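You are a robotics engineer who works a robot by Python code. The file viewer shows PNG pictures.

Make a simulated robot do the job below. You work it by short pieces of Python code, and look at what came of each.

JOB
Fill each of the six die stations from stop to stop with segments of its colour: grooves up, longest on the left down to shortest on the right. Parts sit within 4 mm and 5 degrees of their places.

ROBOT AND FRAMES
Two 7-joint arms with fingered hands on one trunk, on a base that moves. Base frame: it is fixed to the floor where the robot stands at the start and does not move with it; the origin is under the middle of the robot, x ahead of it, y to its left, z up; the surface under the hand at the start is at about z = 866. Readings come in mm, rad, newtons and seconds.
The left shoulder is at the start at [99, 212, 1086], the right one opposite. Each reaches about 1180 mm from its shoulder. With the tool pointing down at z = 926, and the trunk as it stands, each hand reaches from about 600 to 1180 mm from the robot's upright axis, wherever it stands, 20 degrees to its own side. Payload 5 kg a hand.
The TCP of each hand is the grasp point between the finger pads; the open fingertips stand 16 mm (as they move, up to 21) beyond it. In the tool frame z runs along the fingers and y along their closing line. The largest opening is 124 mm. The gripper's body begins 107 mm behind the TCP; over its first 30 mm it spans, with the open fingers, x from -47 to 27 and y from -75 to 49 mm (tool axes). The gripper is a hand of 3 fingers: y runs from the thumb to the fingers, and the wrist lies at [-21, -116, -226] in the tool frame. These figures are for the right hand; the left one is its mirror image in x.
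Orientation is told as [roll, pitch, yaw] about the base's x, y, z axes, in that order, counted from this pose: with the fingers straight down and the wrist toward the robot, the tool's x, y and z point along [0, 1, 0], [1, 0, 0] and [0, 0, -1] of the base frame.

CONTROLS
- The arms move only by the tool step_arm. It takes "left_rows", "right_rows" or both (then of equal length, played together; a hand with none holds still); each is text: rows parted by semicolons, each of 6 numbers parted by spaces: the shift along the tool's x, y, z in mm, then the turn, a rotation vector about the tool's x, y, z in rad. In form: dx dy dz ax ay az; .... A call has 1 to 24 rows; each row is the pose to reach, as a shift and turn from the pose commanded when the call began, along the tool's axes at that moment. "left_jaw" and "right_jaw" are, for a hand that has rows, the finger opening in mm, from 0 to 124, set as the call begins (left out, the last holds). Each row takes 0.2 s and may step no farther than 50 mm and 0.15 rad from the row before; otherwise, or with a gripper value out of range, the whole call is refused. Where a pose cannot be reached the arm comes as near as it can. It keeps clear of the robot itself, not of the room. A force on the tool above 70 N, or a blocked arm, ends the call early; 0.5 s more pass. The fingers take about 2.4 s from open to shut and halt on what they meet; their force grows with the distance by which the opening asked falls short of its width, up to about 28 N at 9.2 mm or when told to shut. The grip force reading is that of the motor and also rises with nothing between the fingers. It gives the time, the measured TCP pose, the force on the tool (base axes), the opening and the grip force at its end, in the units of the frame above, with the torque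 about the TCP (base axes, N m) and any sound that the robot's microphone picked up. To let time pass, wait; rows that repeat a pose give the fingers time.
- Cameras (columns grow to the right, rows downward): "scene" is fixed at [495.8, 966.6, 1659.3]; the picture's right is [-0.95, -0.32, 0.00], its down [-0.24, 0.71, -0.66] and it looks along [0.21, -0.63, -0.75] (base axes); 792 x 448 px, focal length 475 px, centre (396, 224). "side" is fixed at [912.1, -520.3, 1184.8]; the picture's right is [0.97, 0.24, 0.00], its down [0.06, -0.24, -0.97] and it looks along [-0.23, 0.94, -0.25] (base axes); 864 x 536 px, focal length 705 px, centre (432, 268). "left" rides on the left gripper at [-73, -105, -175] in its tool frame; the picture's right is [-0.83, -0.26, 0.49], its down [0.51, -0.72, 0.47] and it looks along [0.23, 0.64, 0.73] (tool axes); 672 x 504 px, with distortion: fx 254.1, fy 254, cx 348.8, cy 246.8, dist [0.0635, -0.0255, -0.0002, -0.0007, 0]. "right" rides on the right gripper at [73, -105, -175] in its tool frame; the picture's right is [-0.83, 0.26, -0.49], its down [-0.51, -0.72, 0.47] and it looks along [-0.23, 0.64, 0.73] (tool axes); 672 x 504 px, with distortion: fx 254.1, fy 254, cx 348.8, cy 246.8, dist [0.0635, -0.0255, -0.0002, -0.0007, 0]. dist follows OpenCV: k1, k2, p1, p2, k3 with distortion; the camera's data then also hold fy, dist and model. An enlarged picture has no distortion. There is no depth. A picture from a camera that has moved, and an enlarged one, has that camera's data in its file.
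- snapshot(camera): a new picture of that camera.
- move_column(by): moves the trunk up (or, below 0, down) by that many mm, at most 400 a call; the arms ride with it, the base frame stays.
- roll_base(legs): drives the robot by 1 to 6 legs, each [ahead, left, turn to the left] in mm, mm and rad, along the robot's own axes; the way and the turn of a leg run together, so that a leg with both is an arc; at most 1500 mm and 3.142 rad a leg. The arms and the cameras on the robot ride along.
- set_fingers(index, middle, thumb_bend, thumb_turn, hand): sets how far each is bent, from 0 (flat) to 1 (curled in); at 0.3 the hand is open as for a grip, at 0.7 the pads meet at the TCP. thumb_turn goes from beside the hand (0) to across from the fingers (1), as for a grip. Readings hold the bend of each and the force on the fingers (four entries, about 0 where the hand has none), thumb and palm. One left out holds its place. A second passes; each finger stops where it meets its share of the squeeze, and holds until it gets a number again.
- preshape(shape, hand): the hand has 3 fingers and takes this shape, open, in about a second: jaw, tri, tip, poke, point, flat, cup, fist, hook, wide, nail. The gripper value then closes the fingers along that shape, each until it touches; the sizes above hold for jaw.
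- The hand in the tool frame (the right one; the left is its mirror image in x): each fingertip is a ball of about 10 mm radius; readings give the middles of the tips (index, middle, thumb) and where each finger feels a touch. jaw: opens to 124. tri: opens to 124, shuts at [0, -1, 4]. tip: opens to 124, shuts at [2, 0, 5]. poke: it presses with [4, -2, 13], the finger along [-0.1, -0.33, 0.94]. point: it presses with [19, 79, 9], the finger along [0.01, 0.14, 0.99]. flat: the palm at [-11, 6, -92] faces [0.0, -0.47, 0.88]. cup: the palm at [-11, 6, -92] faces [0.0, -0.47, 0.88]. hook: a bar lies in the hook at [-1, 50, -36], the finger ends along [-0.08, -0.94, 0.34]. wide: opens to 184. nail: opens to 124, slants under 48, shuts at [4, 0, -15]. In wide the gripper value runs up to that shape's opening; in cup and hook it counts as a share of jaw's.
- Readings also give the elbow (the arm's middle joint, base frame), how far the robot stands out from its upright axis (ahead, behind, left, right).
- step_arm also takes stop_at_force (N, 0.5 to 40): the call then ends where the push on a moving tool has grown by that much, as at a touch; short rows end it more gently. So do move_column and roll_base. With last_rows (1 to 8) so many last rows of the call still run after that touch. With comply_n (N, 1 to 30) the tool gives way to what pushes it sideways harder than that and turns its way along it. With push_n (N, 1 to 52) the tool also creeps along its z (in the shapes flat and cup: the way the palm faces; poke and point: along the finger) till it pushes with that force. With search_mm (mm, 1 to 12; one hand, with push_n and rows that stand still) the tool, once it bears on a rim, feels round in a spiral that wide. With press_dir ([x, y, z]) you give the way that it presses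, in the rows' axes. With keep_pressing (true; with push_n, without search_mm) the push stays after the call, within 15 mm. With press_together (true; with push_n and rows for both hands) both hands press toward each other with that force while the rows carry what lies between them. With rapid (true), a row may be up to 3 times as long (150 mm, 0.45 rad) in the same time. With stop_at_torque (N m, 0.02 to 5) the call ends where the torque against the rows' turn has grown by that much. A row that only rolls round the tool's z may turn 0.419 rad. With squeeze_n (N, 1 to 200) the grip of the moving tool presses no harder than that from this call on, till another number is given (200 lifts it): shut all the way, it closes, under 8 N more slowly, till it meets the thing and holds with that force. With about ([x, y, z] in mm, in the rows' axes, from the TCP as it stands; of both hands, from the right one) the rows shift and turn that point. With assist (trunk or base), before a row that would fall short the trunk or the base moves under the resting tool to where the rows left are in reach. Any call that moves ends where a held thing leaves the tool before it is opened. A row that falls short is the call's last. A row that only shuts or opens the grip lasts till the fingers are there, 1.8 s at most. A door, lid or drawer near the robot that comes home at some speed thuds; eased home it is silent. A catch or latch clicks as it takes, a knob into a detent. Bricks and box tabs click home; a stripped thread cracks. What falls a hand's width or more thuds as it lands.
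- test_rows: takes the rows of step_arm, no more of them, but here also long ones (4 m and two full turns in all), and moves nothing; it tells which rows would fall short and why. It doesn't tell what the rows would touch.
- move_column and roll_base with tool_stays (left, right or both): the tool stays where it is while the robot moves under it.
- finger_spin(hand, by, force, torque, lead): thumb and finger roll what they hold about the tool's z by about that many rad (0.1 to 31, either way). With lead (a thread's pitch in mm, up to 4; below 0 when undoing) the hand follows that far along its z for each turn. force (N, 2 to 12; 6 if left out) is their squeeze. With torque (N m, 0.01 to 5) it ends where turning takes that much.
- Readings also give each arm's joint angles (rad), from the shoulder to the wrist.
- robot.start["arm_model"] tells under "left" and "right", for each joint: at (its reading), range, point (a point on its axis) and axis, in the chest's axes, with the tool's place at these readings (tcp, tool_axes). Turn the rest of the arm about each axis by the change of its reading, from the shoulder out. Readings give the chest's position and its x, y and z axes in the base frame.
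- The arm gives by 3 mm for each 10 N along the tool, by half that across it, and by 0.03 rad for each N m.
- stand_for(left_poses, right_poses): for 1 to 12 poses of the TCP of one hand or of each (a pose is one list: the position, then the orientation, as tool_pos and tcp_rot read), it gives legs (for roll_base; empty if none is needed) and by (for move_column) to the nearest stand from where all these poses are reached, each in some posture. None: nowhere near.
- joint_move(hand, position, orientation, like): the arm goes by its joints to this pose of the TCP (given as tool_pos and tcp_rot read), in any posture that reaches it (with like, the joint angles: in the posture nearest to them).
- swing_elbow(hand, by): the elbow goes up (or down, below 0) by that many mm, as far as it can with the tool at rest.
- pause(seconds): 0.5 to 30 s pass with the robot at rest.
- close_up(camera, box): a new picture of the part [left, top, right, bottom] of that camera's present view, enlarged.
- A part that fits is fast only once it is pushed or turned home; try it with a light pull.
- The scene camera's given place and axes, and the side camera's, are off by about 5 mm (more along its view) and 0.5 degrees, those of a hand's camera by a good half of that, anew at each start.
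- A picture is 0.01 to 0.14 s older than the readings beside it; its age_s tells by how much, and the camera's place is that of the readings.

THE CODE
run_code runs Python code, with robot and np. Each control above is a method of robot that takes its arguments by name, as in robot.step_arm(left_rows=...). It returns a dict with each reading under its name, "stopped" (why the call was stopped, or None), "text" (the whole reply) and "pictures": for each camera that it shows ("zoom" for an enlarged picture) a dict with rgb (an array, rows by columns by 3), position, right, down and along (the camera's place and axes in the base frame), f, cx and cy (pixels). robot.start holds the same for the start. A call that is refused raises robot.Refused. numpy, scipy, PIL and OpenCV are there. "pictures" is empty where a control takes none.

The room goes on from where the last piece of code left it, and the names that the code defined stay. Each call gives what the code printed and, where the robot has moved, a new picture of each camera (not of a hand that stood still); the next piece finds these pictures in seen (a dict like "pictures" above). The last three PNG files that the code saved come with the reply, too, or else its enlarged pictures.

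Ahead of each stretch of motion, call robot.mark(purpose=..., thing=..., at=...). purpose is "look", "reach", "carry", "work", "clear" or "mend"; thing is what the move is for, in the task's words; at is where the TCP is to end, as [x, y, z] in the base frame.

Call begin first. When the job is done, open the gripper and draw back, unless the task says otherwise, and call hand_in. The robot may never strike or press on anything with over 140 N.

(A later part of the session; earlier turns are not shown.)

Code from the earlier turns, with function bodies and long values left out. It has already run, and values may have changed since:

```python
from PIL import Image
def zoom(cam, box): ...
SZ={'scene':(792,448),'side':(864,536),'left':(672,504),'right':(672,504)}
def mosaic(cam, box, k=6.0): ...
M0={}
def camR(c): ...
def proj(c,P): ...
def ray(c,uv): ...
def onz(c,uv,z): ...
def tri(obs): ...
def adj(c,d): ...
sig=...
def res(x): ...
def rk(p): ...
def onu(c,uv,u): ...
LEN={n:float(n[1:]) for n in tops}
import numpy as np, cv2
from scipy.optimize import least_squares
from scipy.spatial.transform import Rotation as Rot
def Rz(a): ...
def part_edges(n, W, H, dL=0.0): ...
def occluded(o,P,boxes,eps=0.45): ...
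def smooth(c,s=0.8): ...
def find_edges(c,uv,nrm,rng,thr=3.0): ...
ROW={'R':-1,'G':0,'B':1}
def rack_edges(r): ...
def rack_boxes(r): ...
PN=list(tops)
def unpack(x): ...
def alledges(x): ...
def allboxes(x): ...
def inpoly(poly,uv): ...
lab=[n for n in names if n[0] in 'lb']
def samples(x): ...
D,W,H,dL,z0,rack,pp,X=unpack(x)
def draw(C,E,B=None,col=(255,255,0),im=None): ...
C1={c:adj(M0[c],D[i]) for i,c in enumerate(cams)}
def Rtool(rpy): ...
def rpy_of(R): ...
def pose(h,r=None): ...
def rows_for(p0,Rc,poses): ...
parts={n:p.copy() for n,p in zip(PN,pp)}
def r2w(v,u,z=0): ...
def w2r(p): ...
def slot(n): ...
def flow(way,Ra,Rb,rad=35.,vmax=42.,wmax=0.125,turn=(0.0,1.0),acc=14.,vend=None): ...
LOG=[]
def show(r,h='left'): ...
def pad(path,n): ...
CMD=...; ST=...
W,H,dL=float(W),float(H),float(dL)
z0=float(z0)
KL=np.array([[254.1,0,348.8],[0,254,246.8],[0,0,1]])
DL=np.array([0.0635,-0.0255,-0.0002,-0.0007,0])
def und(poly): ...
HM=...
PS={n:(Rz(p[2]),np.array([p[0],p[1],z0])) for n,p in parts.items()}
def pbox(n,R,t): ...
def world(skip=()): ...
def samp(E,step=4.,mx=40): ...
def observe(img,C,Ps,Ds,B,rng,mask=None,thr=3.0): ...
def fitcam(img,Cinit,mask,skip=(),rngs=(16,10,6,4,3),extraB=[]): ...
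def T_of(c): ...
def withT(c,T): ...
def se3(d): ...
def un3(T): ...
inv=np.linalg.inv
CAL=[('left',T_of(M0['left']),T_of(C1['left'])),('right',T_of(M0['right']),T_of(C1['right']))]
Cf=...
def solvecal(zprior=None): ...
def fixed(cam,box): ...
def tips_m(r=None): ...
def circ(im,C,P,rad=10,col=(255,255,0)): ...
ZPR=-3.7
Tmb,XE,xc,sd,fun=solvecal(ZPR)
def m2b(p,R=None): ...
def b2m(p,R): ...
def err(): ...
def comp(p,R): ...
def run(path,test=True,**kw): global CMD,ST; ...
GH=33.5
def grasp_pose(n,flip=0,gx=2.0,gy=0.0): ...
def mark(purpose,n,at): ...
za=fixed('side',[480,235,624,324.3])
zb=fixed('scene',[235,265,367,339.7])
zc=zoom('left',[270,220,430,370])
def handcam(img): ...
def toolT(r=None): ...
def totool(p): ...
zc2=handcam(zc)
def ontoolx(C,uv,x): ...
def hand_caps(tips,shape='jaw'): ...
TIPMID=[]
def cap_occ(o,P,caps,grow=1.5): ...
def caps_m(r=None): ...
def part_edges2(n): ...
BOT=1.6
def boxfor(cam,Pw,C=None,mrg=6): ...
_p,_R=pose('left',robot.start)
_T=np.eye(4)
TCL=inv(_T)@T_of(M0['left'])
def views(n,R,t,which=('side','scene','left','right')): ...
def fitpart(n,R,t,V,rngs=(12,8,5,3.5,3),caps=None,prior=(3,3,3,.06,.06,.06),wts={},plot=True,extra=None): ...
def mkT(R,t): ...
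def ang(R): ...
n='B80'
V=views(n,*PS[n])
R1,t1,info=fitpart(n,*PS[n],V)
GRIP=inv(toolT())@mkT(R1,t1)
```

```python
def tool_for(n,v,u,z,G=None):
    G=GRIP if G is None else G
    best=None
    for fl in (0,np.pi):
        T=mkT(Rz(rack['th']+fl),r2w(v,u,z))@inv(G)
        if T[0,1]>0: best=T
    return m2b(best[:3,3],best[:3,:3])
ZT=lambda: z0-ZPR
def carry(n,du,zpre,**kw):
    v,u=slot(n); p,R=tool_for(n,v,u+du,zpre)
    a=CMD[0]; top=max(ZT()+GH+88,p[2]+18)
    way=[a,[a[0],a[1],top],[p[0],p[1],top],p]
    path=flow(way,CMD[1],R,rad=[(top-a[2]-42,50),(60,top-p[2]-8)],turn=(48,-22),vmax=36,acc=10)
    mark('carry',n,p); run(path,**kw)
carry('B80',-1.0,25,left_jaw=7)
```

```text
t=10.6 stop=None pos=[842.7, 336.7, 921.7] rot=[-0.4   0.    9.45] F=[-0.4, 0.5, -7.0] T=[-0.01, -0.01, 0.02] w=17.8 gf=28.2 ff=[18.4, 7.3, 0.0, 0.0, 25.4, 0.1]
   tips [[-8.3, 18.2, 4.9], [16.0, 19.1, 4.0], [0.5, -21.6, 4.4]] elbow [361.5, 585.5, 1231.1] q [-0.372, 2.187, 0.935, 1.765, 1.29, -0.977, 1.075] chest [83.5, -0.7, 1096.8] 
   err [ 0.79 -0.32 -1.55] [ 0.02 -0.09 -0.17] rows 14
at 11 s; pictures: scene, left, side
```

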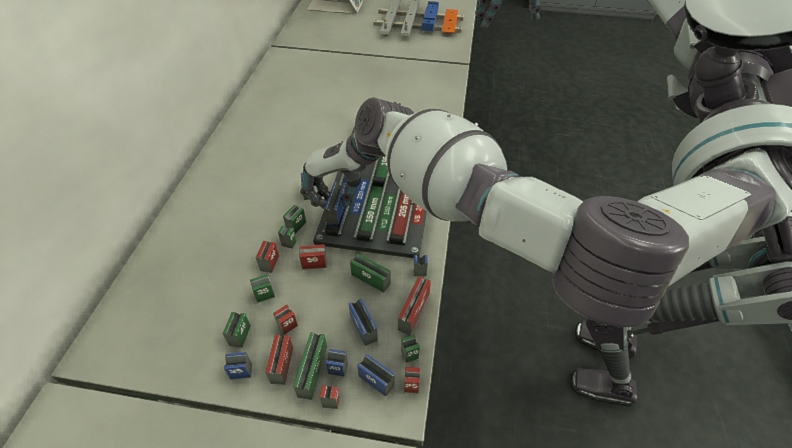

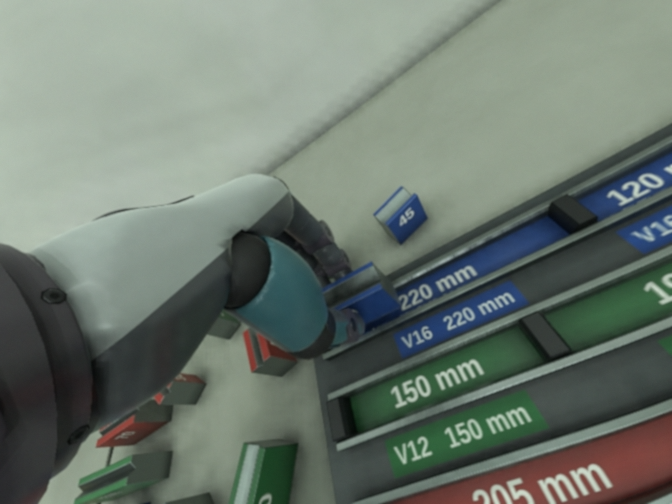

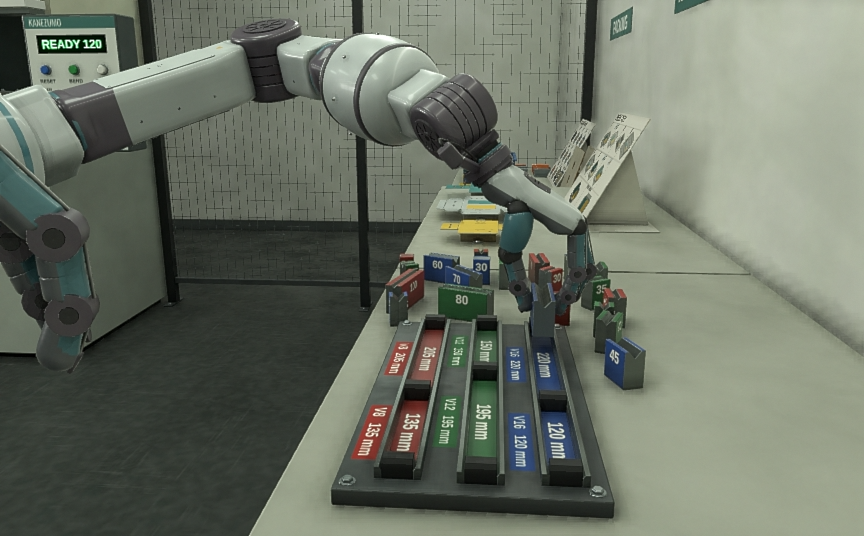

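```python
def leftfit(skip,add=True):
    """pose of the left camera in the model frame, fitted to the rack and the standing parts"""
    img=dict(mosaic('left',[240,150,672,504],3.0)); smooth(img)
    C=handcam(img); E,B=world(skip); Ps,Ds=samp(E)
    keep=~cap_occ(C['position'],Ps,caps_m(),3)
    for n in skip:
        if HELD==n:
            T=toolT()@GRIP; c,R,h=pbox(n,T[:3,:3],T[:3,3]); keep&=~occluded(C['position'],Ps,[(c,R,h+2.5)])
    Ps,Ds=Ps[keep],Ds[keep]; C0_=C
    for rng in (9,6,4,3):
        idx,q,nr=observe(img,C,Ps,Ds,B,rng,HM['left'])
        d0=np.r_[C['position']-C0_['position'],Rot.from_matrix(camR(C).T@camR(C0_)).as_rotvec()]
        s_=least_squares(lambda d:np.r_[((proj(adj(C,d),Ps[idx])-q)*nr).sum(1),(d+d0)/np.array([1,1,1,.002,.002,.002])],np.zeros(6),loss='cauchy',f_scale=max(0.7,rng/5),x_scale=[1,1,1,.003,.003,.003])
        C=adj(C,s_.x)
    tcp=(T_of(C)@inv(TCL@XE['left']))
    print('  leftfit',len(idx),np.median(np.abs(s_.fun)).round(2),'tcp by cam - reading',(tcp[:3,3]-toolT()[:3,3]).round(2),ang(tcp[:3,:3]@toolT()[:3,:3].T))
    if add: CAL.append(('left',T_of(img),T_of(C)))
    return C
def inrack(n,R,t):
    v,u=slot(n); q=w2r(t); Rr_=Rz(rack['th']).T@R
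    if Rr_[0,0]<0: Rr_=Rr_@Rz(np.pi)
    return (q-[v,u,0]).round(2),ang(Rr_)
def measure(n,each=True,cams_=('side','scene','left')):
    global GRIP
    T=toolT()@GRIP; V=views(n,T[:3,:3],T[:3,3],cams_)
    if 'left' in V:
        CL=leftfit((n,)); V['left']=withT(V['left'],T_of(CL))
    R1,t1,info=fitpart(n,T[:3,:3],T[:3,3],V)
    print('  predicted',*inrack(n,T[:3,:3],T[:3,3])); print('  measured ',*inrack(n,R1,t1),info)
    if each:
        for k in V:
            a,b,i=fitpart(n,R1,t1,{k:V[k]},rngs=(3,),plot=False); print('     ',*inrack(n,a,b),i)
    GRIP=inv(toolT())@mkT(R1,t1)
    return R1,t1
HELD='B80'
R1,t1=measure('B80')
za=fixed('side',[470,235,614,345]); Image.fromarray(cv2.resize(circ(za['rgb'].copy(),za,tips_m(),col=(255,0,255)),None,fx=1.5,fy=1.5)).save('a.png')
```

```text
leftfit 276 1.21 tcp by cam - reading [3.15 3.7  2.04] [-1.65  1.62  0.16]
  predicted [ 0.78 -1.44 23.45] [ 0.01 -0.09 -0.17]
  measured  [-0.19  0.3  22.19] [-0.52  0.73 -0.52] {'side': (172, 0.56), 'scene': (160, 0.33), 'left': (82, 0.78)}
      [-0.29  1.64 23.2 ] [ 1.49  0.62 -0.21] {'side': (172, 0.36)}
      [-2.18  5.62 28.85] [-0.38  0.58 -0.54] {'scene': (161, 0.21)}
      [ 1.86  0.79 18.08] [-1.28  1.28 -0.53] {'left': (82, 0.24)}
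at 11 s; pictures: a.png
```

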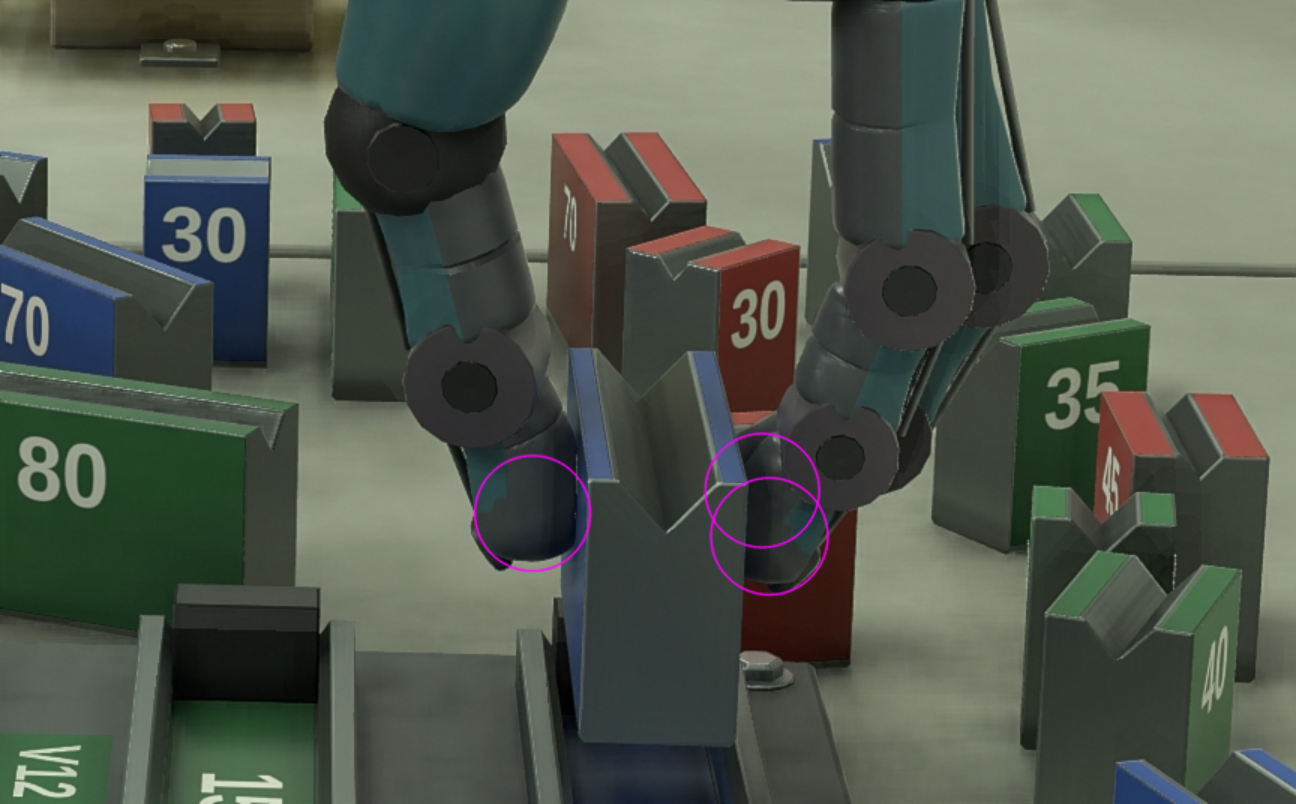

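```python
CAL.pop()
img=dict(mosaic('left',[240,150,672,504],3.0)); C=handcam(img)
Image.fromarray(draw(C,*world(('B80',)))).save('a.png')
print({n:w2r(p).round(1) for n,p in zip(lab,X)})
```

```text
{'boltA': array([103.3, 202.1,   3.5]), 'boltB': array([-103.2,  201.4,    3.7]), 'boltC': array([-102.9, -203.7,    3.9]), 'boltD': array([ 103.4, -202.7,    3.5]), 'l205a': array([-107.1,  129.8,    0.4]), 'l205b': array([-107.2,   20.1,    0.5]), 'l205c': array([-85.5, 130. ,   0.1]), 'l205d': array([-85.3,  19.9,  -0.2]), 'l135a': array([-107.3,  -58.1,    0.4]), 'l135b': array([-107.3, -167.2,    0.1]), 'l150c': array([-15.8, 159.9,   0.3]), 'l150d': array([-15.5,  50.2,   0.3]), 'l195c': array([-15.4, -30.5,   0.6]), 'l195d': array([ -15.4, -139.8,    0.2]), 'l220d': array([54.3, 13. ,  0.3]), 'l120d': array([  54.5, -175.1,    0.2])}
at 11 s; pictures: a.png
```

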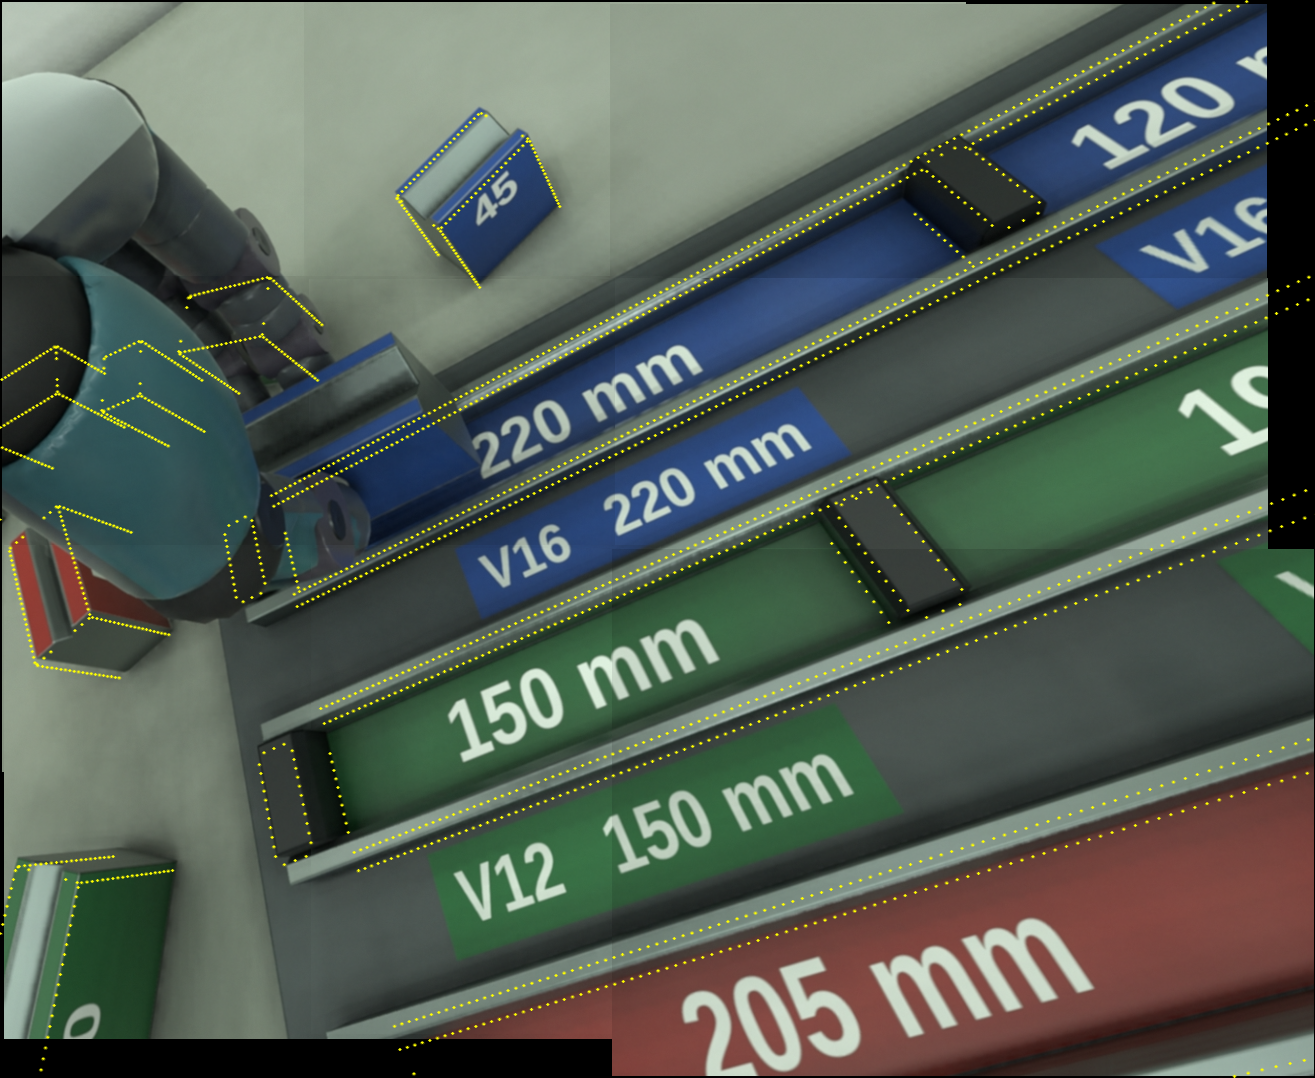

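```python
def label_edges():
    E=[]
    for k,i in ROW.items():
        v=rack['vg']+i*rack['pitch']
        for j in (0,1):
            u=(rack[k+str(j)]+rack[k+str(j+1)])/2; a,b=v-45.3,v-23.45
            E+=[([a,u-54,.3],[a,u+54,.3]),([b,u-54,.3],[b,u+54,.3]),([a+1,u-55,.3],[b-1,u-55,.3]),([a+1,u+55,.3],[b-1,u+55,.3])]
    return np.array(E,float)@Rz(rack['th']).T+[rack['ox'],rack['oy'],rack['zp']]
def world(skip=(),rails=True):
    E=[part_edges(n,W,H,dL)@R.T+t for n,(R,t) in PS.items() if n not in skip]
    Er,K=rack_edges(rack)
    return np.concatenate(E+[label_edges()]+([Er] if rails else [])),[pbox(n,R,t) for n,(R,t) in PS.items() if n not in skip]+rack_boxes(rack)
def leftfit(skip,add=True,plot=False):
    img=dict(mosaic('left',[240,150,672,504],3.0)); smooth(img)
    C=handcam(img); C0_=C
    for rng,rails in ((18,False),(12,False),(7,False),(4,False),(3,True),(2.5,True)):
        E,B=world(skip,rails); Ps,Ds=samp(E,3.)
        keep=~cap_occ(C['position'],Ps,caps_m(),3)
        if HELD:
            T=toolT()@GRIP; c,R,h=pbox(HELD,T[:3,:3],T[:3,3]); keep&=~occluded(C['position'],Ps,[(c,R,h+3)])
        Ps,Ds=Ps[keep],Ds[keep]
        idx,q,nr=observe(img,C,Ps,Ds,B,rng,HM['left'],thr=2.0)
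        d0=np.r_[C['position']-C0_['position'],Rot.from_matrix(camR(C).T@camR(C0_)).as_rotvec()]
        s_=least_squares(lambda d:np.r_[((proj(adj(C,d),Ps[idx])-q)*nr).sum(1),(d+d0)/np.array([2,2,2,.004,.004,.004])],np.zeros(6),loss='cauchy',f_scale=max(0.7,rng/4),x_scale=[1,1,1,.003,.003,.003])
        C=adj(C,s_.x)
    tcp=(T_of(C)@inv(TCL@XE['left']))
    print('  leftfit',len(idx),np.median(np.abs(s_.fun)).round(2),'tcp by cam - reading',(tcp[:3,3]-toolT()[:3,3]).round(2),ang(tcp[:3,:3]@toolT()[:3,:3].T))
    if add: CAL.append(('left',T_of(img),T_of(C)))
    if plot: Image.fromarray(draw(C,E,B)).save('a.png')
    return C
CL=leftfit(('B80',),add=False,plot=True)
print(un3(inv(T_of(img))@T_of(CL)), un3(inv(toolT()@TCL)@Tmb@T_of(img)))
```

```text
leftfit 646 0.44 tcp by cam - reading [-0.22  1.7   3.19] [0.08 0.17 0.12]
[ 5.355 -1.02  -1.992 -0.002 -0.     0.002] [-3.835 -2.945 -0.95  -0.001  0.001 -0.004]
at 11 s; pictures: a.png
```

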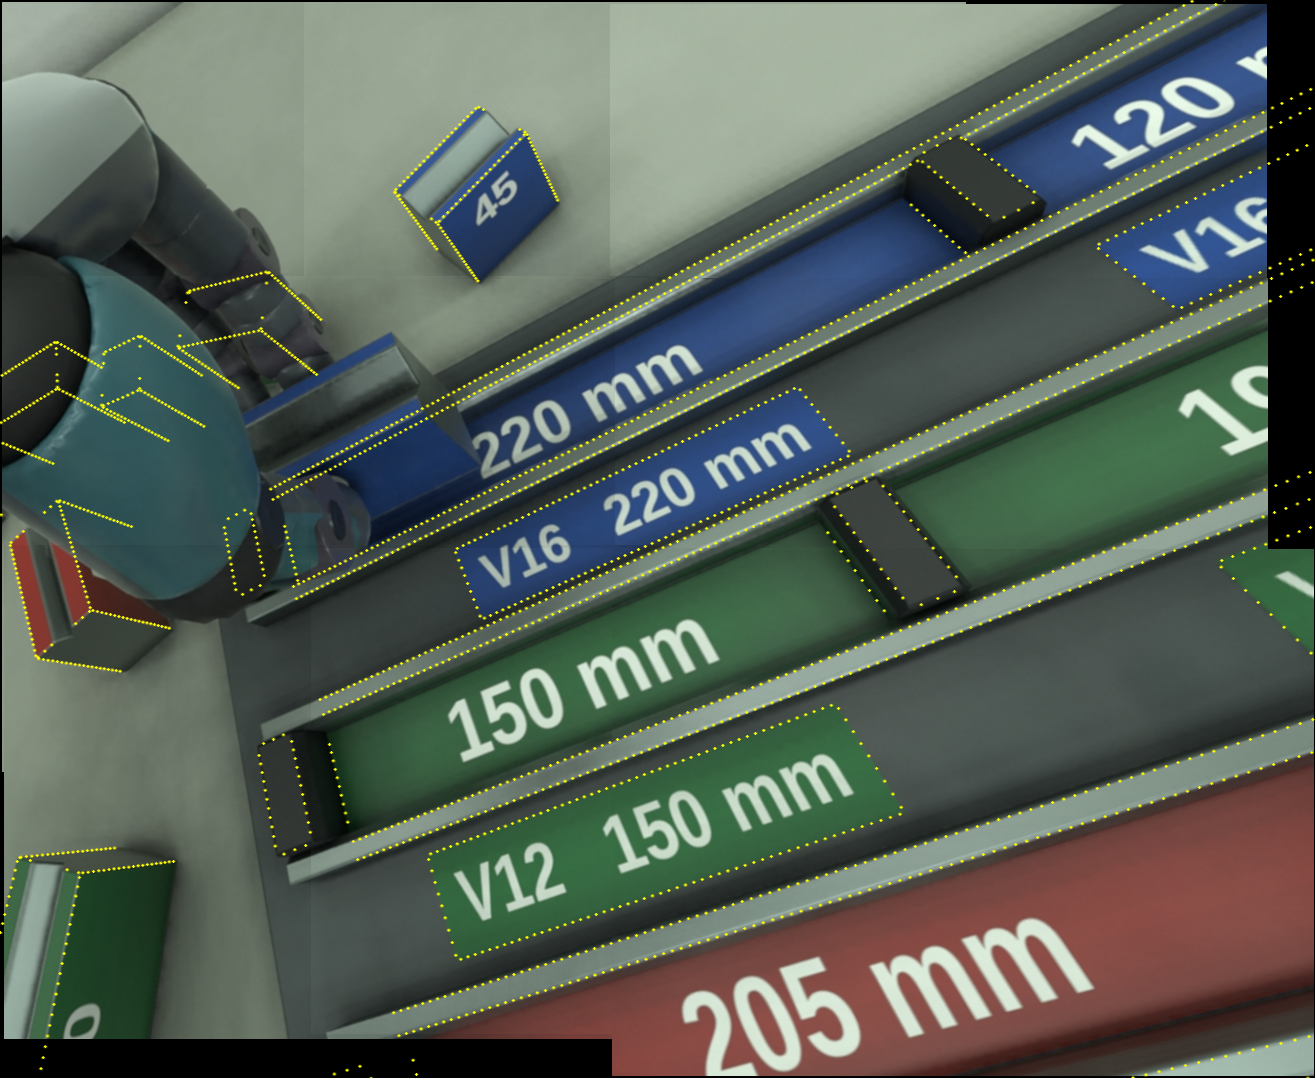

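```python
def Tb(r,h='left'):
    p,R=pose(h,r); return mkT(R,p)
def rel(r,c,h='left'):
    T=inv(Tb(r,h))@T_of(c); return T[:3,3].round(2),T[:3,2].round(4),T[:3,0].round(4)
print(rel(robot.start,M0['left']))
print(rel(robot.start,robot.start['pictures']['left']))
print(rel(LOG[1][1],zc))
print(rel(ST,img)); print(rel(ST,seen['left']))
print({k:v.get('position') for k,v in ST['pictures'].items()}, seen['left']['position'], img['position'])
sn=robot.snapshot(camera='left'); print(sn['text'], sn['pictures']['left']['position'], sn.keys())
print(open('now.json').read()[:1500])
```

```text
(array([ -73.67, -107.2 , -172.33]), array([0.232, 0.641, 0.732]), array([-0.83 , -0.262,  0.493]))
(array([ -73.67, -107.2 , -172.33]), array([0.232, 0.641, 0.732]), array([-0.83 , -0.262,  0.493]))
(array([ -74.63, -106.57, -175.3 ]), array([0.234, 0.642, 0.73 ]), array([-0.83 , -0.26 ,  0.493]))
(array([ -72.21, -104.68, -176.3 ]), array([0.232, 0.64 , 0.733]), array([-0.832, -0.26 ,  0.491]))
(array([ -72.21, -104.68, -176.3 ]), array([0.232, 0.64 , 0.733]), array([-0.832, -0.26 ,  0.491]))
{} [ 751.1  249.5 1098.5] [ 751.1  249.5 1098.5]
taken [ 751.1  249.5 1098.5] dict_keys(['stopped', 'text', 'taken', 'pictures'])
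{"scene": "pics/150_scene", "right": "pics/150_right", "left": "pics/150_left", "side": "pics/150_side"}
at 11 s; pictures: none, as the robot has not moved
```

```python
r1={'left_tool_pos':[819.2,541.1,935.9],'left_tcp_rot':[0.006,-0.002,1.202],'right_tool_pos':[600.8,-289.6,1071.25],'right_tcp_rot':[-0.0035,-0.001,0.5455]}
CAL2=[('left',Tb(robot.start),CAL[0][2]),('right',Tb(robot.start,'right'),CAL[1][2]),('left',Tb(r1),CAL[2][2]),('right',Tb(r1,'right'),CAL[3][2]),('left',Tb(ST),T_of(CL))]
def nom(h):
    s_=1 if h=='left' else -1
    Rm=np.array([[-0.83,-0.2615*s_,0.4925*s_],[0.5075*s_,-0.721,0.4718],[0.2315*s_,0.6415,0.7313]]).T
    U,_,Vt=np.linalg.svd(Rm); return mkT(U@Vt,[-73*s_,-105,-175])
NOM={h:nom(h) for h in ('left','right')}
for h,a,b in CAL2: print(h,un3(inv(NOM[h])@inv(a)@b))
def solvecal(zprior,tilt=0.0005):
    def mk(x): return se3([800,400,870,0,0,0])@se3(x[:6])@se3([-800,-400,-870,0,0,0]),{'left':NOM['left']@se3(x[6:12]),'right':NOM['right']@se3(x[12:18])}
    def f(x):
        Tm,Xs=mk(x); r=[]
        for i,(h,a,b) in enumerate(CAL2):
            e=un3(inv(Tm@a)@b@inv(Xs[h])); r+=list(e/np.array([.4,.4,.4,.0015,.0015,.0015])/(2 if i<2 or h=='right' else 1))
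        r+=list(x[6:12]/sig['left'])+list(x[12:18]/sig['right'])+[(x[2]-zprior)/0.2,x[3]/tilt,x[4]/tilt]
        return np.array(r)
    s_=least_squares(f,np.zeros(18),loss='soft_l1'); Tm,Xs=mk(s_.x)
    return Tm,Xs,s_.x,np.array([un3(inv(Tm@a)@b@inv(Xs[h])) for h,a,b in CAL2])
for zp_ in (-3.7,-2.5):
    a,b,c,d=solvecal(zp_); print(c); print(d)
V=views('B80',R1,t1); V['left']=withT(V['left'],T_of(CL))
R2,t2,info=fitpart('B80',R1,t1,V); print(*inrack('B80',R2,t2),info)
for ks in (['side','scene'],['left'],['left','scene'],['left','side']):
    a,b,i=fitpart('B80',R2,t2,{k:V[k] for k in ks},rngs=(3,),plot=False); print(*inrack('B80',a,b),i)
```

```text
left [ 5.13  -0.415 -1.039 -0.002  0.    -0.001]
right [-2.136  0.603 -4.089 -0.004 -0.003  0.001]
left [ 4.259 -1.784 -3.378 -0.001  0.004 -0.002]
right [-2.899  1.128 -4.787 -0.002 -0.001  0.   ]
left [ 3.968 -1.48  -2.554 -0.004  0.001 -0.001]
[ 0.889  0.454 -3.673  0.    -0.    -0.001  2.556 -2.662 -5.928 -0.003  0.001 -0.002 -0.278 -0.089 -7.181 -0.002 -0.002 -0.   ]
[[-0.639  0.097  1.961 -0.001  0.001 -0.   ]
 [-0.055  0.13   0.026  0.002  0.001  0.   ]
 [-0.158  0.051 -0.409 -0.    -0.002  0.001]
 [ 0.174 -0.359 -0.247 -0.    -0.001 -0.   ]
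 [ 0.188 -0.096  0.046  0.001  0.001 -0.001]]
[ 0.853  0.439 -2.479  0.    -0.    -0.001  3.135 -2.143 -5.032 -0.003  0.001 -0.002 -0.746  0.368 -6.25  -0.002 -0.003 -0.   ]
[[-0.667  0.084  1.961 -0.001  0.001 -0.   ]
 [-0.012  0.079  0.066  0.002  0.001 -0.   ]
 [-0.173  0.037 -0.403 -0.    -0.002  0.001]
 [ 0.148 -0.383 -0.213 -0.    -0.001 -0.   ]
 [ 0.208 -0.083  0.05   0.001  0.001 -0.001]]
[-0.31  0.6  23.36] [ 0.    0.6  -0.43] {'side': (179, 0.39), 'scene': (162, 0.38), 'left': (118, 0.53)}
[-0.32  1.45 23.31] [ 0.68  0.61 -0.24] {'side': (179, 0.34), 'scene': (163, 0.26)}
[-1.23  0.22 24.93] [-0.02  0.63 -0.53] {'left': (118, 0.26)}
[-0.56  0.37 23.63] [-0.21  0.78 -0.7 ] {'left': (118, 0.44), 'scene': (163, 0.44)}
[-0.33  0.63 23.46] [ 0.07  0.59 -0.39] {'left': (118, 0.53), 'side': (179, 0.38)}
at 11 s; pictures: none, as the robot has not moved
```

```python
Tmb,XL,xc,_=solvecal(ZPR)
XE={h:inv(TCL if h=='left' else NOM[h])@XL[h] for h in XL}
def handcam(img): return withT(img,toolT()@XL['left'])
KEY='left fingertips at the last pose, as now bent (base frame)'
rs=np.random.RandomState(0)
def getcmd(nq=14):
    tips=np.array(ST['left_fingertips']); A=[];Bq=[]
    for i in range(nq):
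        d=np.r_[rs.uniform(-1,1,2)*150,-rs.uniform(20,200)] if i else np.zeros(3)
        t=robot.test_rows(left_rows=' '.join(f'{v:.2f}' for v in d)+' 0 0 0')
        if 'every row is in reach' not in t['text']: continue
        A+=list(tips+d); Bq+=list(t[KEY])
    A=np.array(A);Bq=np.array(Bq); R=Rot.align_vectors(Bq-Bq.mean(0),A-A.mean(0))[0].as_matrix(); p=Bq.mean(0)-R@A.mean(0)
    return p,R,np.std(A@R.T+p-Bq),len(A)
import time; t_=time.time()
p,R,e,k=getcmd(); print(p,np.degrees(rpy_of(R)),e,k,time.time()-t_); print(CMD[0],np.degrees(rpy_of(CMD[1]))); print(ST['left_tool_pos'],np.degrees(ST['left_tcp_rot']))
```

```text
[841.534 336.929 922.588] [-0.384  0.073  9.7  ] 0.34568901061131674 42 1.9736518859863281
[841.909 337.021 923.247] [-0.409  0.093  9.628]
[842.7, 336.7, 921.7] [-0.401  0.     9.454]
at 11 s; pictures: scene, side
```

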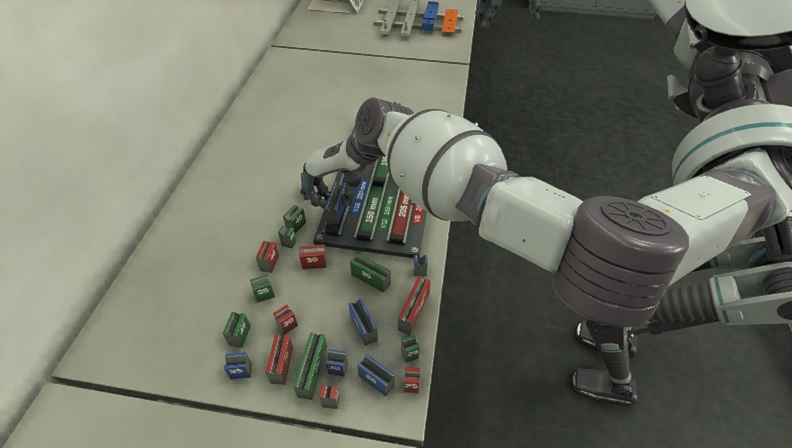

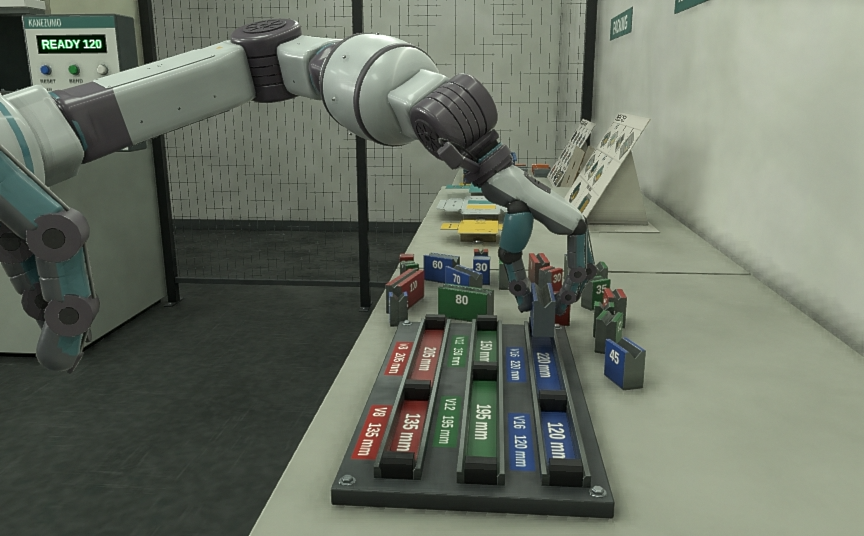

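```python
CMD=(p,R)
GRIP=inv(toolT())@mkT(R2,t2)
def lower(n,steps,**kw):
    v,u=slot(n); path=[comp(*tool_for(n,v+dv,u+du,z)) for dv,du,z in steps]
    mark('carry',n,tool_for(n,v,u+steps[-1][1],steps[-1][2])[0]); run(path,test=False,**kw)
    T=toolT()@GRIP; print('   part by reading',*inrack(n,T[:3,:3],T[:3,3]))
lower('B80',[(0,-0.8,21),(0,-0.9,17),(0,-0.9,12.5),(0,-0.9,8.5),(0,-0.8,5),(0,-0.5,2.5),(0,-0.1,1),(0,0.2,0.2),(0,0.3,-0.3)],stop_at_force=15)
R1,t1=measure('B80',each=False)
```

```text
t=13.0 stop=None pos=[841.5, 337.1, 900.1] rot=[-0.4  -0.46 10.08] F=[1.4, 0.3, -5.7] T=[-0.02, -0.02, -0.01] w=17.8 gf=28.1 ff=[18.7, 7.7, 0.0, 0.1, 25.2, 0.0]
   tips [[-8.3, 18.2, 4.9], [16.0, 19.1, 4.0], [0.5, -21.6, 4.4]] elbow [364.9, 587.5, 1218.7] q [-0.394, 2.187, 0.918, 1.778, 1.237, -0.953, 1.127] chest [83.6, -0.8, 1096.8] 
   err [-0.06  0.47  1.16] [-0.02  0.07 -0.05] rows 9
   part by reading [-1.19  1.18  1.75] [0.01 0.14 0.2 ]
  leftfit 581 0.42 tcp by cam - reading [ 0.65 -0.85 -1.78] [ 0.05  0.02 -0.06]
  predicted [-1.19  1.18  1.75] [0.01 0.14 0.2 ]
  measured  [0.27 0.08 0.3 ] [ 0.08 -0.95 -0.15] {'side': (177, 0.64), 'scene': (133, 0.26), 'left': (100, 0.2)}
at 13 s; pictures: scene, left, side
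```

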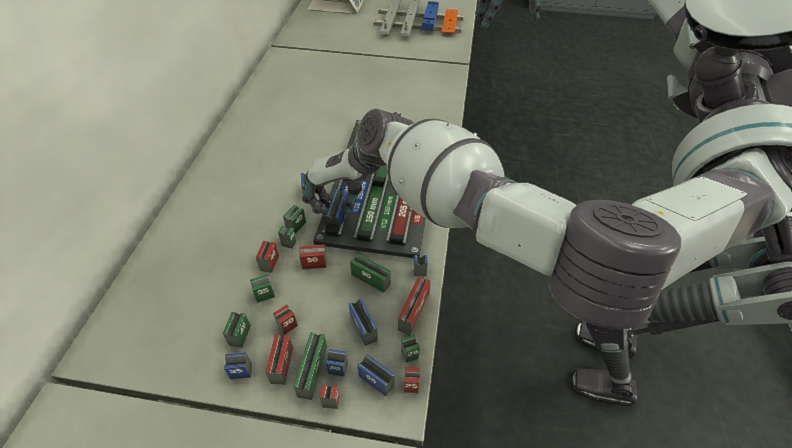

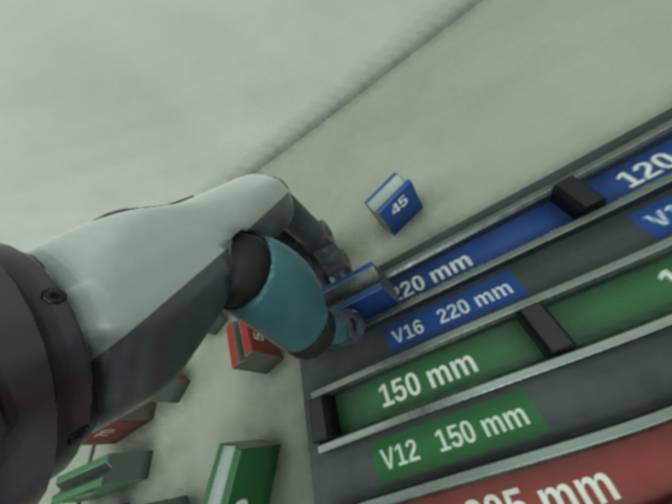

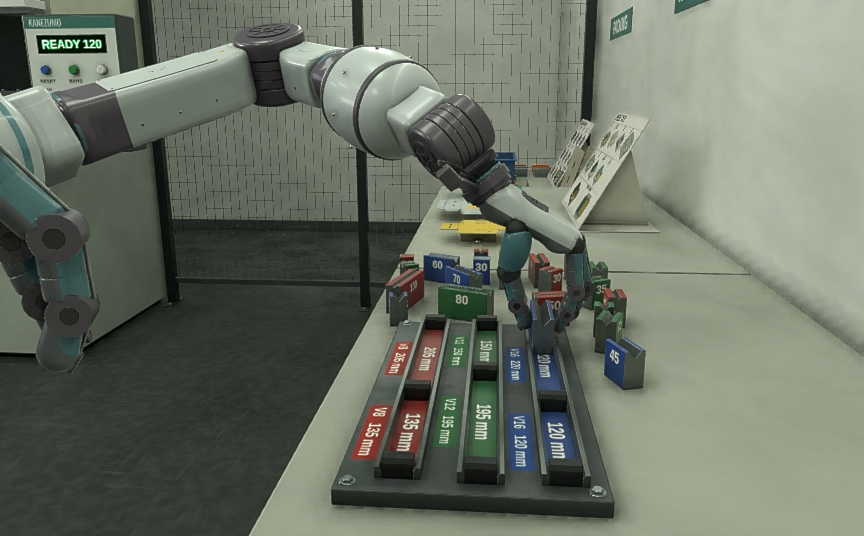

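```python
za=fixed('side',[470,245,614,355]); 
def hand_caps(tips,shape='jaw'):
    ti,tm,tt=[np.array(t,float) for t in tips]; C=[]
    def finger(t,d1,d2,x0,sx):
        d=t+d1; p=t+d2; k=np.array([x0,38+0.25*t[1],-92.])
        C.append((t,d,9.3)); C.append((d+[-5,0,0],d+[5,0,0],10.2)); C.append((d,p,10.2)); C.append((p+[-5,0,0],p+[5,0,0],11.2)); C.append((p,k,11.8))
    s_=np.clip((ti[1]-18)/14,0,3)
    finger(ti,np.array([-.7,12.2-2.0*s_,-16.8-1.2*s_]),np.array([-2,23-4*s_,-46.6-1*s_]),-12,-1)
    if shape=='jaw':
        s_=np.clip((tm[1]-18)/14,0,3)
        finger(tm,np.array([.7,19.6-2.0*s_,-12.0-2*s_]),np.array([2,38.5-4*s_,-40-2*s_]),19,1)
    else:
        for a,b,r in TIPMID: C.append((np.array(a,float),np.array(b,float),r))
    d=tt+[0,-11,-23.6]; m=tt+[0,-23,-65]
    C.append((tt,d,10.8)); C.append((d+[-5,0,0],d+[5,0,0],11.5)); C.append((d,m,12.5)); C.append((m,m+[0,0,-1],17)); C.append((m+[0,0,-15],np.array([0,-48,-125.]),22))
    C.append((np.array([5,25,-105.]),np.array([5,-60,-170.]),36))
    return C
def tips_at(w,shape='jaw'):
    y=w/2+10.3
    return [[-8 if shape=='jaw' else -2,y-0.6,4.7],[15.5,y,4.6],[0 if shape=='jaw' else -2,-y-1.2,4.2]]
def clearance(T,w,shape,others):
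    Pc=[];rr=[]
    for a,b,r in hand_caps(tips_at(w,shape),shape):
        for t in np.linspace(0,1,7): Pc.append(a+(b-a)*t); rr.append(r)
    Pc=np.array(Pc)@T[:3,:3].T+T[:3,3]; rr=np.array(rr); out={}
    for m in others:
        c,R,h=pbox(m,*PS[m]); q=np.abs((Pc-c)@R)-h
        out[m]=float((np.linalg.norm(np.maximum(q,0),axis=1)+np.minimum(q.max(1),0)-rr).min())
    return out
def graspT(n,flip=0,gx=2.0,gy=-0.8):
    R,t=PS[n]; yaw=np.arctan2(R[1,0],R[0,0])+flip*np.pi; Rg=Rtool([0,0,yaw])
    return mkT(Rg,t+[0,0,GH]-Rg[:,0]*gx-Rg[:,1]*gy)
PS['B80']=(R1,t1)
im=za['rgb'].copy()
for a,b,r in caps_m()[:-2]: circ(im,za,[a,b],r)
Image.fromarray(cv2.resize(im,None,fx=1.5,fy=1.5)).save('a.png')
_h=HELD; HELD=None
V=views('R30',*PS['R30'],('side','scene')); a,b,i=fitpart('R30',*PS['R30'],V,prior=(3,3,.05,.001,.001,.06),plot=False); print('R30 moved',b-PS['R30'][1],ang(PS['R30'][0].T@a),i); PS['R30']=(a,b)
HELD=_h
for n in PN:
    if n=='B80': continue
    sh='jaw' if LEN[n]>=40 else 'tip'; yw=np.degrees(parts[n][2])
    for fl in (0,1):
        if yw+180*fl>135: continue
        c=clearance(graspT(n,fl,gx=2 if sh=='jaw' else -2),32,sh,[m for m in PN if m!=n])
        print(n,sh,round(yw+180*fl),{k:round(v,1) for k,v in c.items() if v<9})
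```

```text
R30 moved [1.137 2.113 0.   ] [0.23 0.32 0.29] {'side': (122, 0.29), 'scene': (150, 0.24)}
B45 jaw 29 {}
G40 jaw -12 {}
G20 tip 1 {}
R45 jaw 9 {}
R50 jaw -66 {}
R50 jaw 114 {}
G35 tip -49 {'R45': 8.6}
G35 tip 131 {'R45': 9.0}
G80 jaw 76 {}
B20 tip 19 {}
R100 jaw -5 {}
B70 jaw 45 {}
R30 tip -32 {'R70': 2.7}
G45 jaw 10 {}
B35 tip -65 {'G45': -1.4}
B35 tip 115 {'G45': -0.7}
R70 jaw 15 {'B35': -6.7, 'G100': -2.5}
G100 jaw 9 {'R70': -13.5, 'B30': -14.4}
B30 tip -81 {'R20': 2.0}
B30 tip 99 {'R20': 2.0}
B60 jaw 72 {}
G25 tip -51 {'R100': -4.6, 'R25': -0.5}
G25 tip 129 {'R100': -1.9, 'R25': -2.4}
R25 tip -75 {'G25': -4.5}
R25 tip 105 {'G25': -2.3}
R20 tip 13 {'G100': -9.3}
at 13 s; pictures: a.png
```

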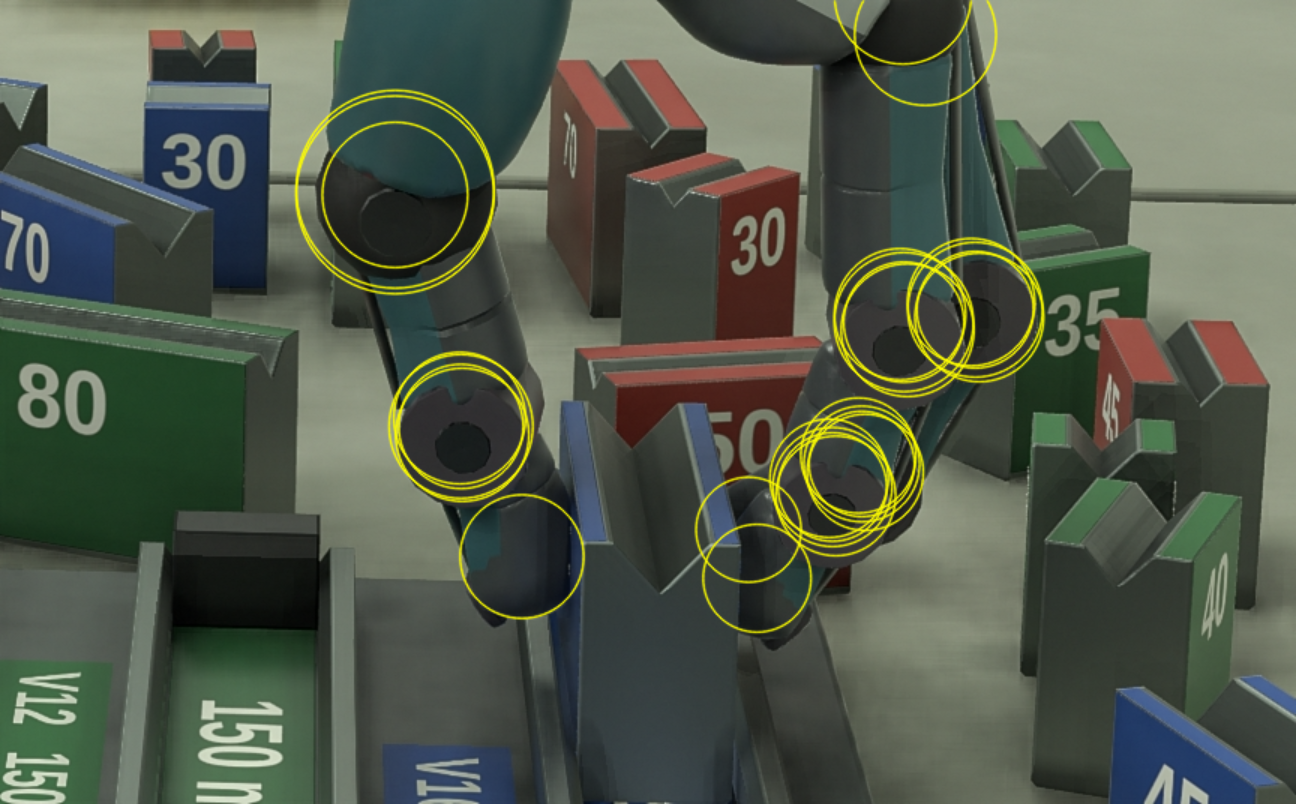

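```python
off=np.array([-0.375,-0.09,-0.66])
CAL2[2]=('left',mkT(Rtool([0,0,parts['B80'][2]+0.0012]),np.array([818.114,541.417,937.])+off),CAL2[2][2])
CAL2[4]=('left',mkT(R,p),CAL2[4][2])
CAL2.append(('left',mkT(CMD[1],CMD[0]),CAL[-1][2]))
a,b,c,d=solvecal(ZPR); print(c); print(d)
Tmb,XL=a,b
def toolT(r=None): return Tmb@mkT(CMD[1],CMD[0])
def leftfit(skip,add=True,plot=False):
    img=dict(mosaic('left',[240,150,672,504],3.0)); smooth(img)
    C=handcam(img); C0_=C
    for rng,rails in ((10,False),(6,False),(4,False),(3,True),(2.5,True)):
        E,B=world(skip,rails); Ps,Ds=samp(E,3.)
        keep=~cap_occ(C['position'],Ps,caps_m(),3)
        if HELD:
            T=toolT()@GRIP; c,R,h=pbox(HELD,T[:3,:3],T[:3,3]); keep&=~occluded(C['position'],Ps,[(c,R,h+3)])
        Ps,Ds=Ps[keep],Ds[keep]
        idx,q,nr=observe(img,C,Ps,Ds,B,rng,HM['left'],thr=2.0)
        d0=np.r_[C['position']-C0_['position'],Rot.from_matrix(camR(C).T@camR(C0_)).as_rotvec()]
        s_=least_squares(lambda d:np.r_[((proj(adj(C,d),Ps[idx])-q)*nr).sum(1),(d+d0)/np.array([1,1,1,.003,.003,.003])],np.zeros(6),loss='cauchy',f_scale=max(0.7,rng/4),x_scale=[1,1,1,.003,.003,.003])
        C=adj(C,s_.x)
    tcp=T_of(C)@inv(XL['left'])
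    print('  leftfit',len(idx),np.median(np.abs(s_.fun)).round(2),'tcp by cam - cmd',(tcp[:3,3]-toolT()[:3,3]).round(2),ang(tcp[:3,:3]@toolT()[:3,:3].T))
    if add: CAL2.append(('left',mkT(CMD[1],CMD[0]),T_of(C)))
    if plot: Image.fromarray(draw(C,E,B)).save('a.png')
    return C
def views(n,R,t,which=('side','scene','left')):
    Pw=part_edges2(n).reshape(-1,3)@R.T+t; V={}
    for cam in which:
        if cam in ('scene','side'): V[cam]=fixed(cam,boxfor(cam,Pw))
        elif cam=='left': V[cam]=handcam(dict(zoom(cam,boxfor(cam,Pw,handcam({}),mrg=10))))
    return V
def comp(p,R): return p,R
def release(n,w=30):
    global HELD
    mark('clear',n,CMD[0]); run([CMD],test=False,left_jaw=w); HELD=None
release('B80',31)
leftfit(('B80',))
```

```text
[ 1.837  0.72  -3.679  0.     0.    -0.002  3.675 -2.247 -5.755 -0.002  0.    -0.    -0.386  0.59  -7.661 -0.002 -0.003 -0.001]
[[-0.523 -0.691  1.345 -0.001 -0.    -0.002]
 [-0.261  0.043  0.04   0.001  0.001 -0.   ]
 [-0.202  0.018 -0.675 -0.002  0.002 -0.002]
 [ 0.355 -0.353 -0.199 -0.    -0.001 -0.   ]
 [ 0.227  0.322  0.236  0.    -0.     0.001]
 [-0.015 -0.177 -0.081  0.002 -0.001  0.   ]]
t=15.0 stop=None pos=[840.8, 336.6, 898.7] rot=[-0.4  -0.46 10.08] F=[-0.4, 0.4, 0.5] T=[0.0, -0.02, -0.02] w=31.7 gf=0.0 ff=[0.0, 0.0, 0.1, 0.0, 0.1, 0.0]
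   tips [[-7.8, 25.5, 4.6], [16.7, 25.4, 3.6], [-0.1, -25.9, 4.0]] elbow [368.2, 586.6, 1222.4] q [-0.396, 2.189, 0.916, 1.775, 1.237, -0.951, 1.127] chest [84.0, 0.3, 1097.9] 
   err [-0.76 -0.03 -0.24] [-0.02  0.07 -0.05] rows 1
  leftfit 591 0.44 tcp by cam - cmd [-0.51  0.   -0.66] [-0.    0.04  0.01]
at 15 s; pictures: scene, left, side, 225_zoom.png, 226_zoom.png, 227_zoom.png
```

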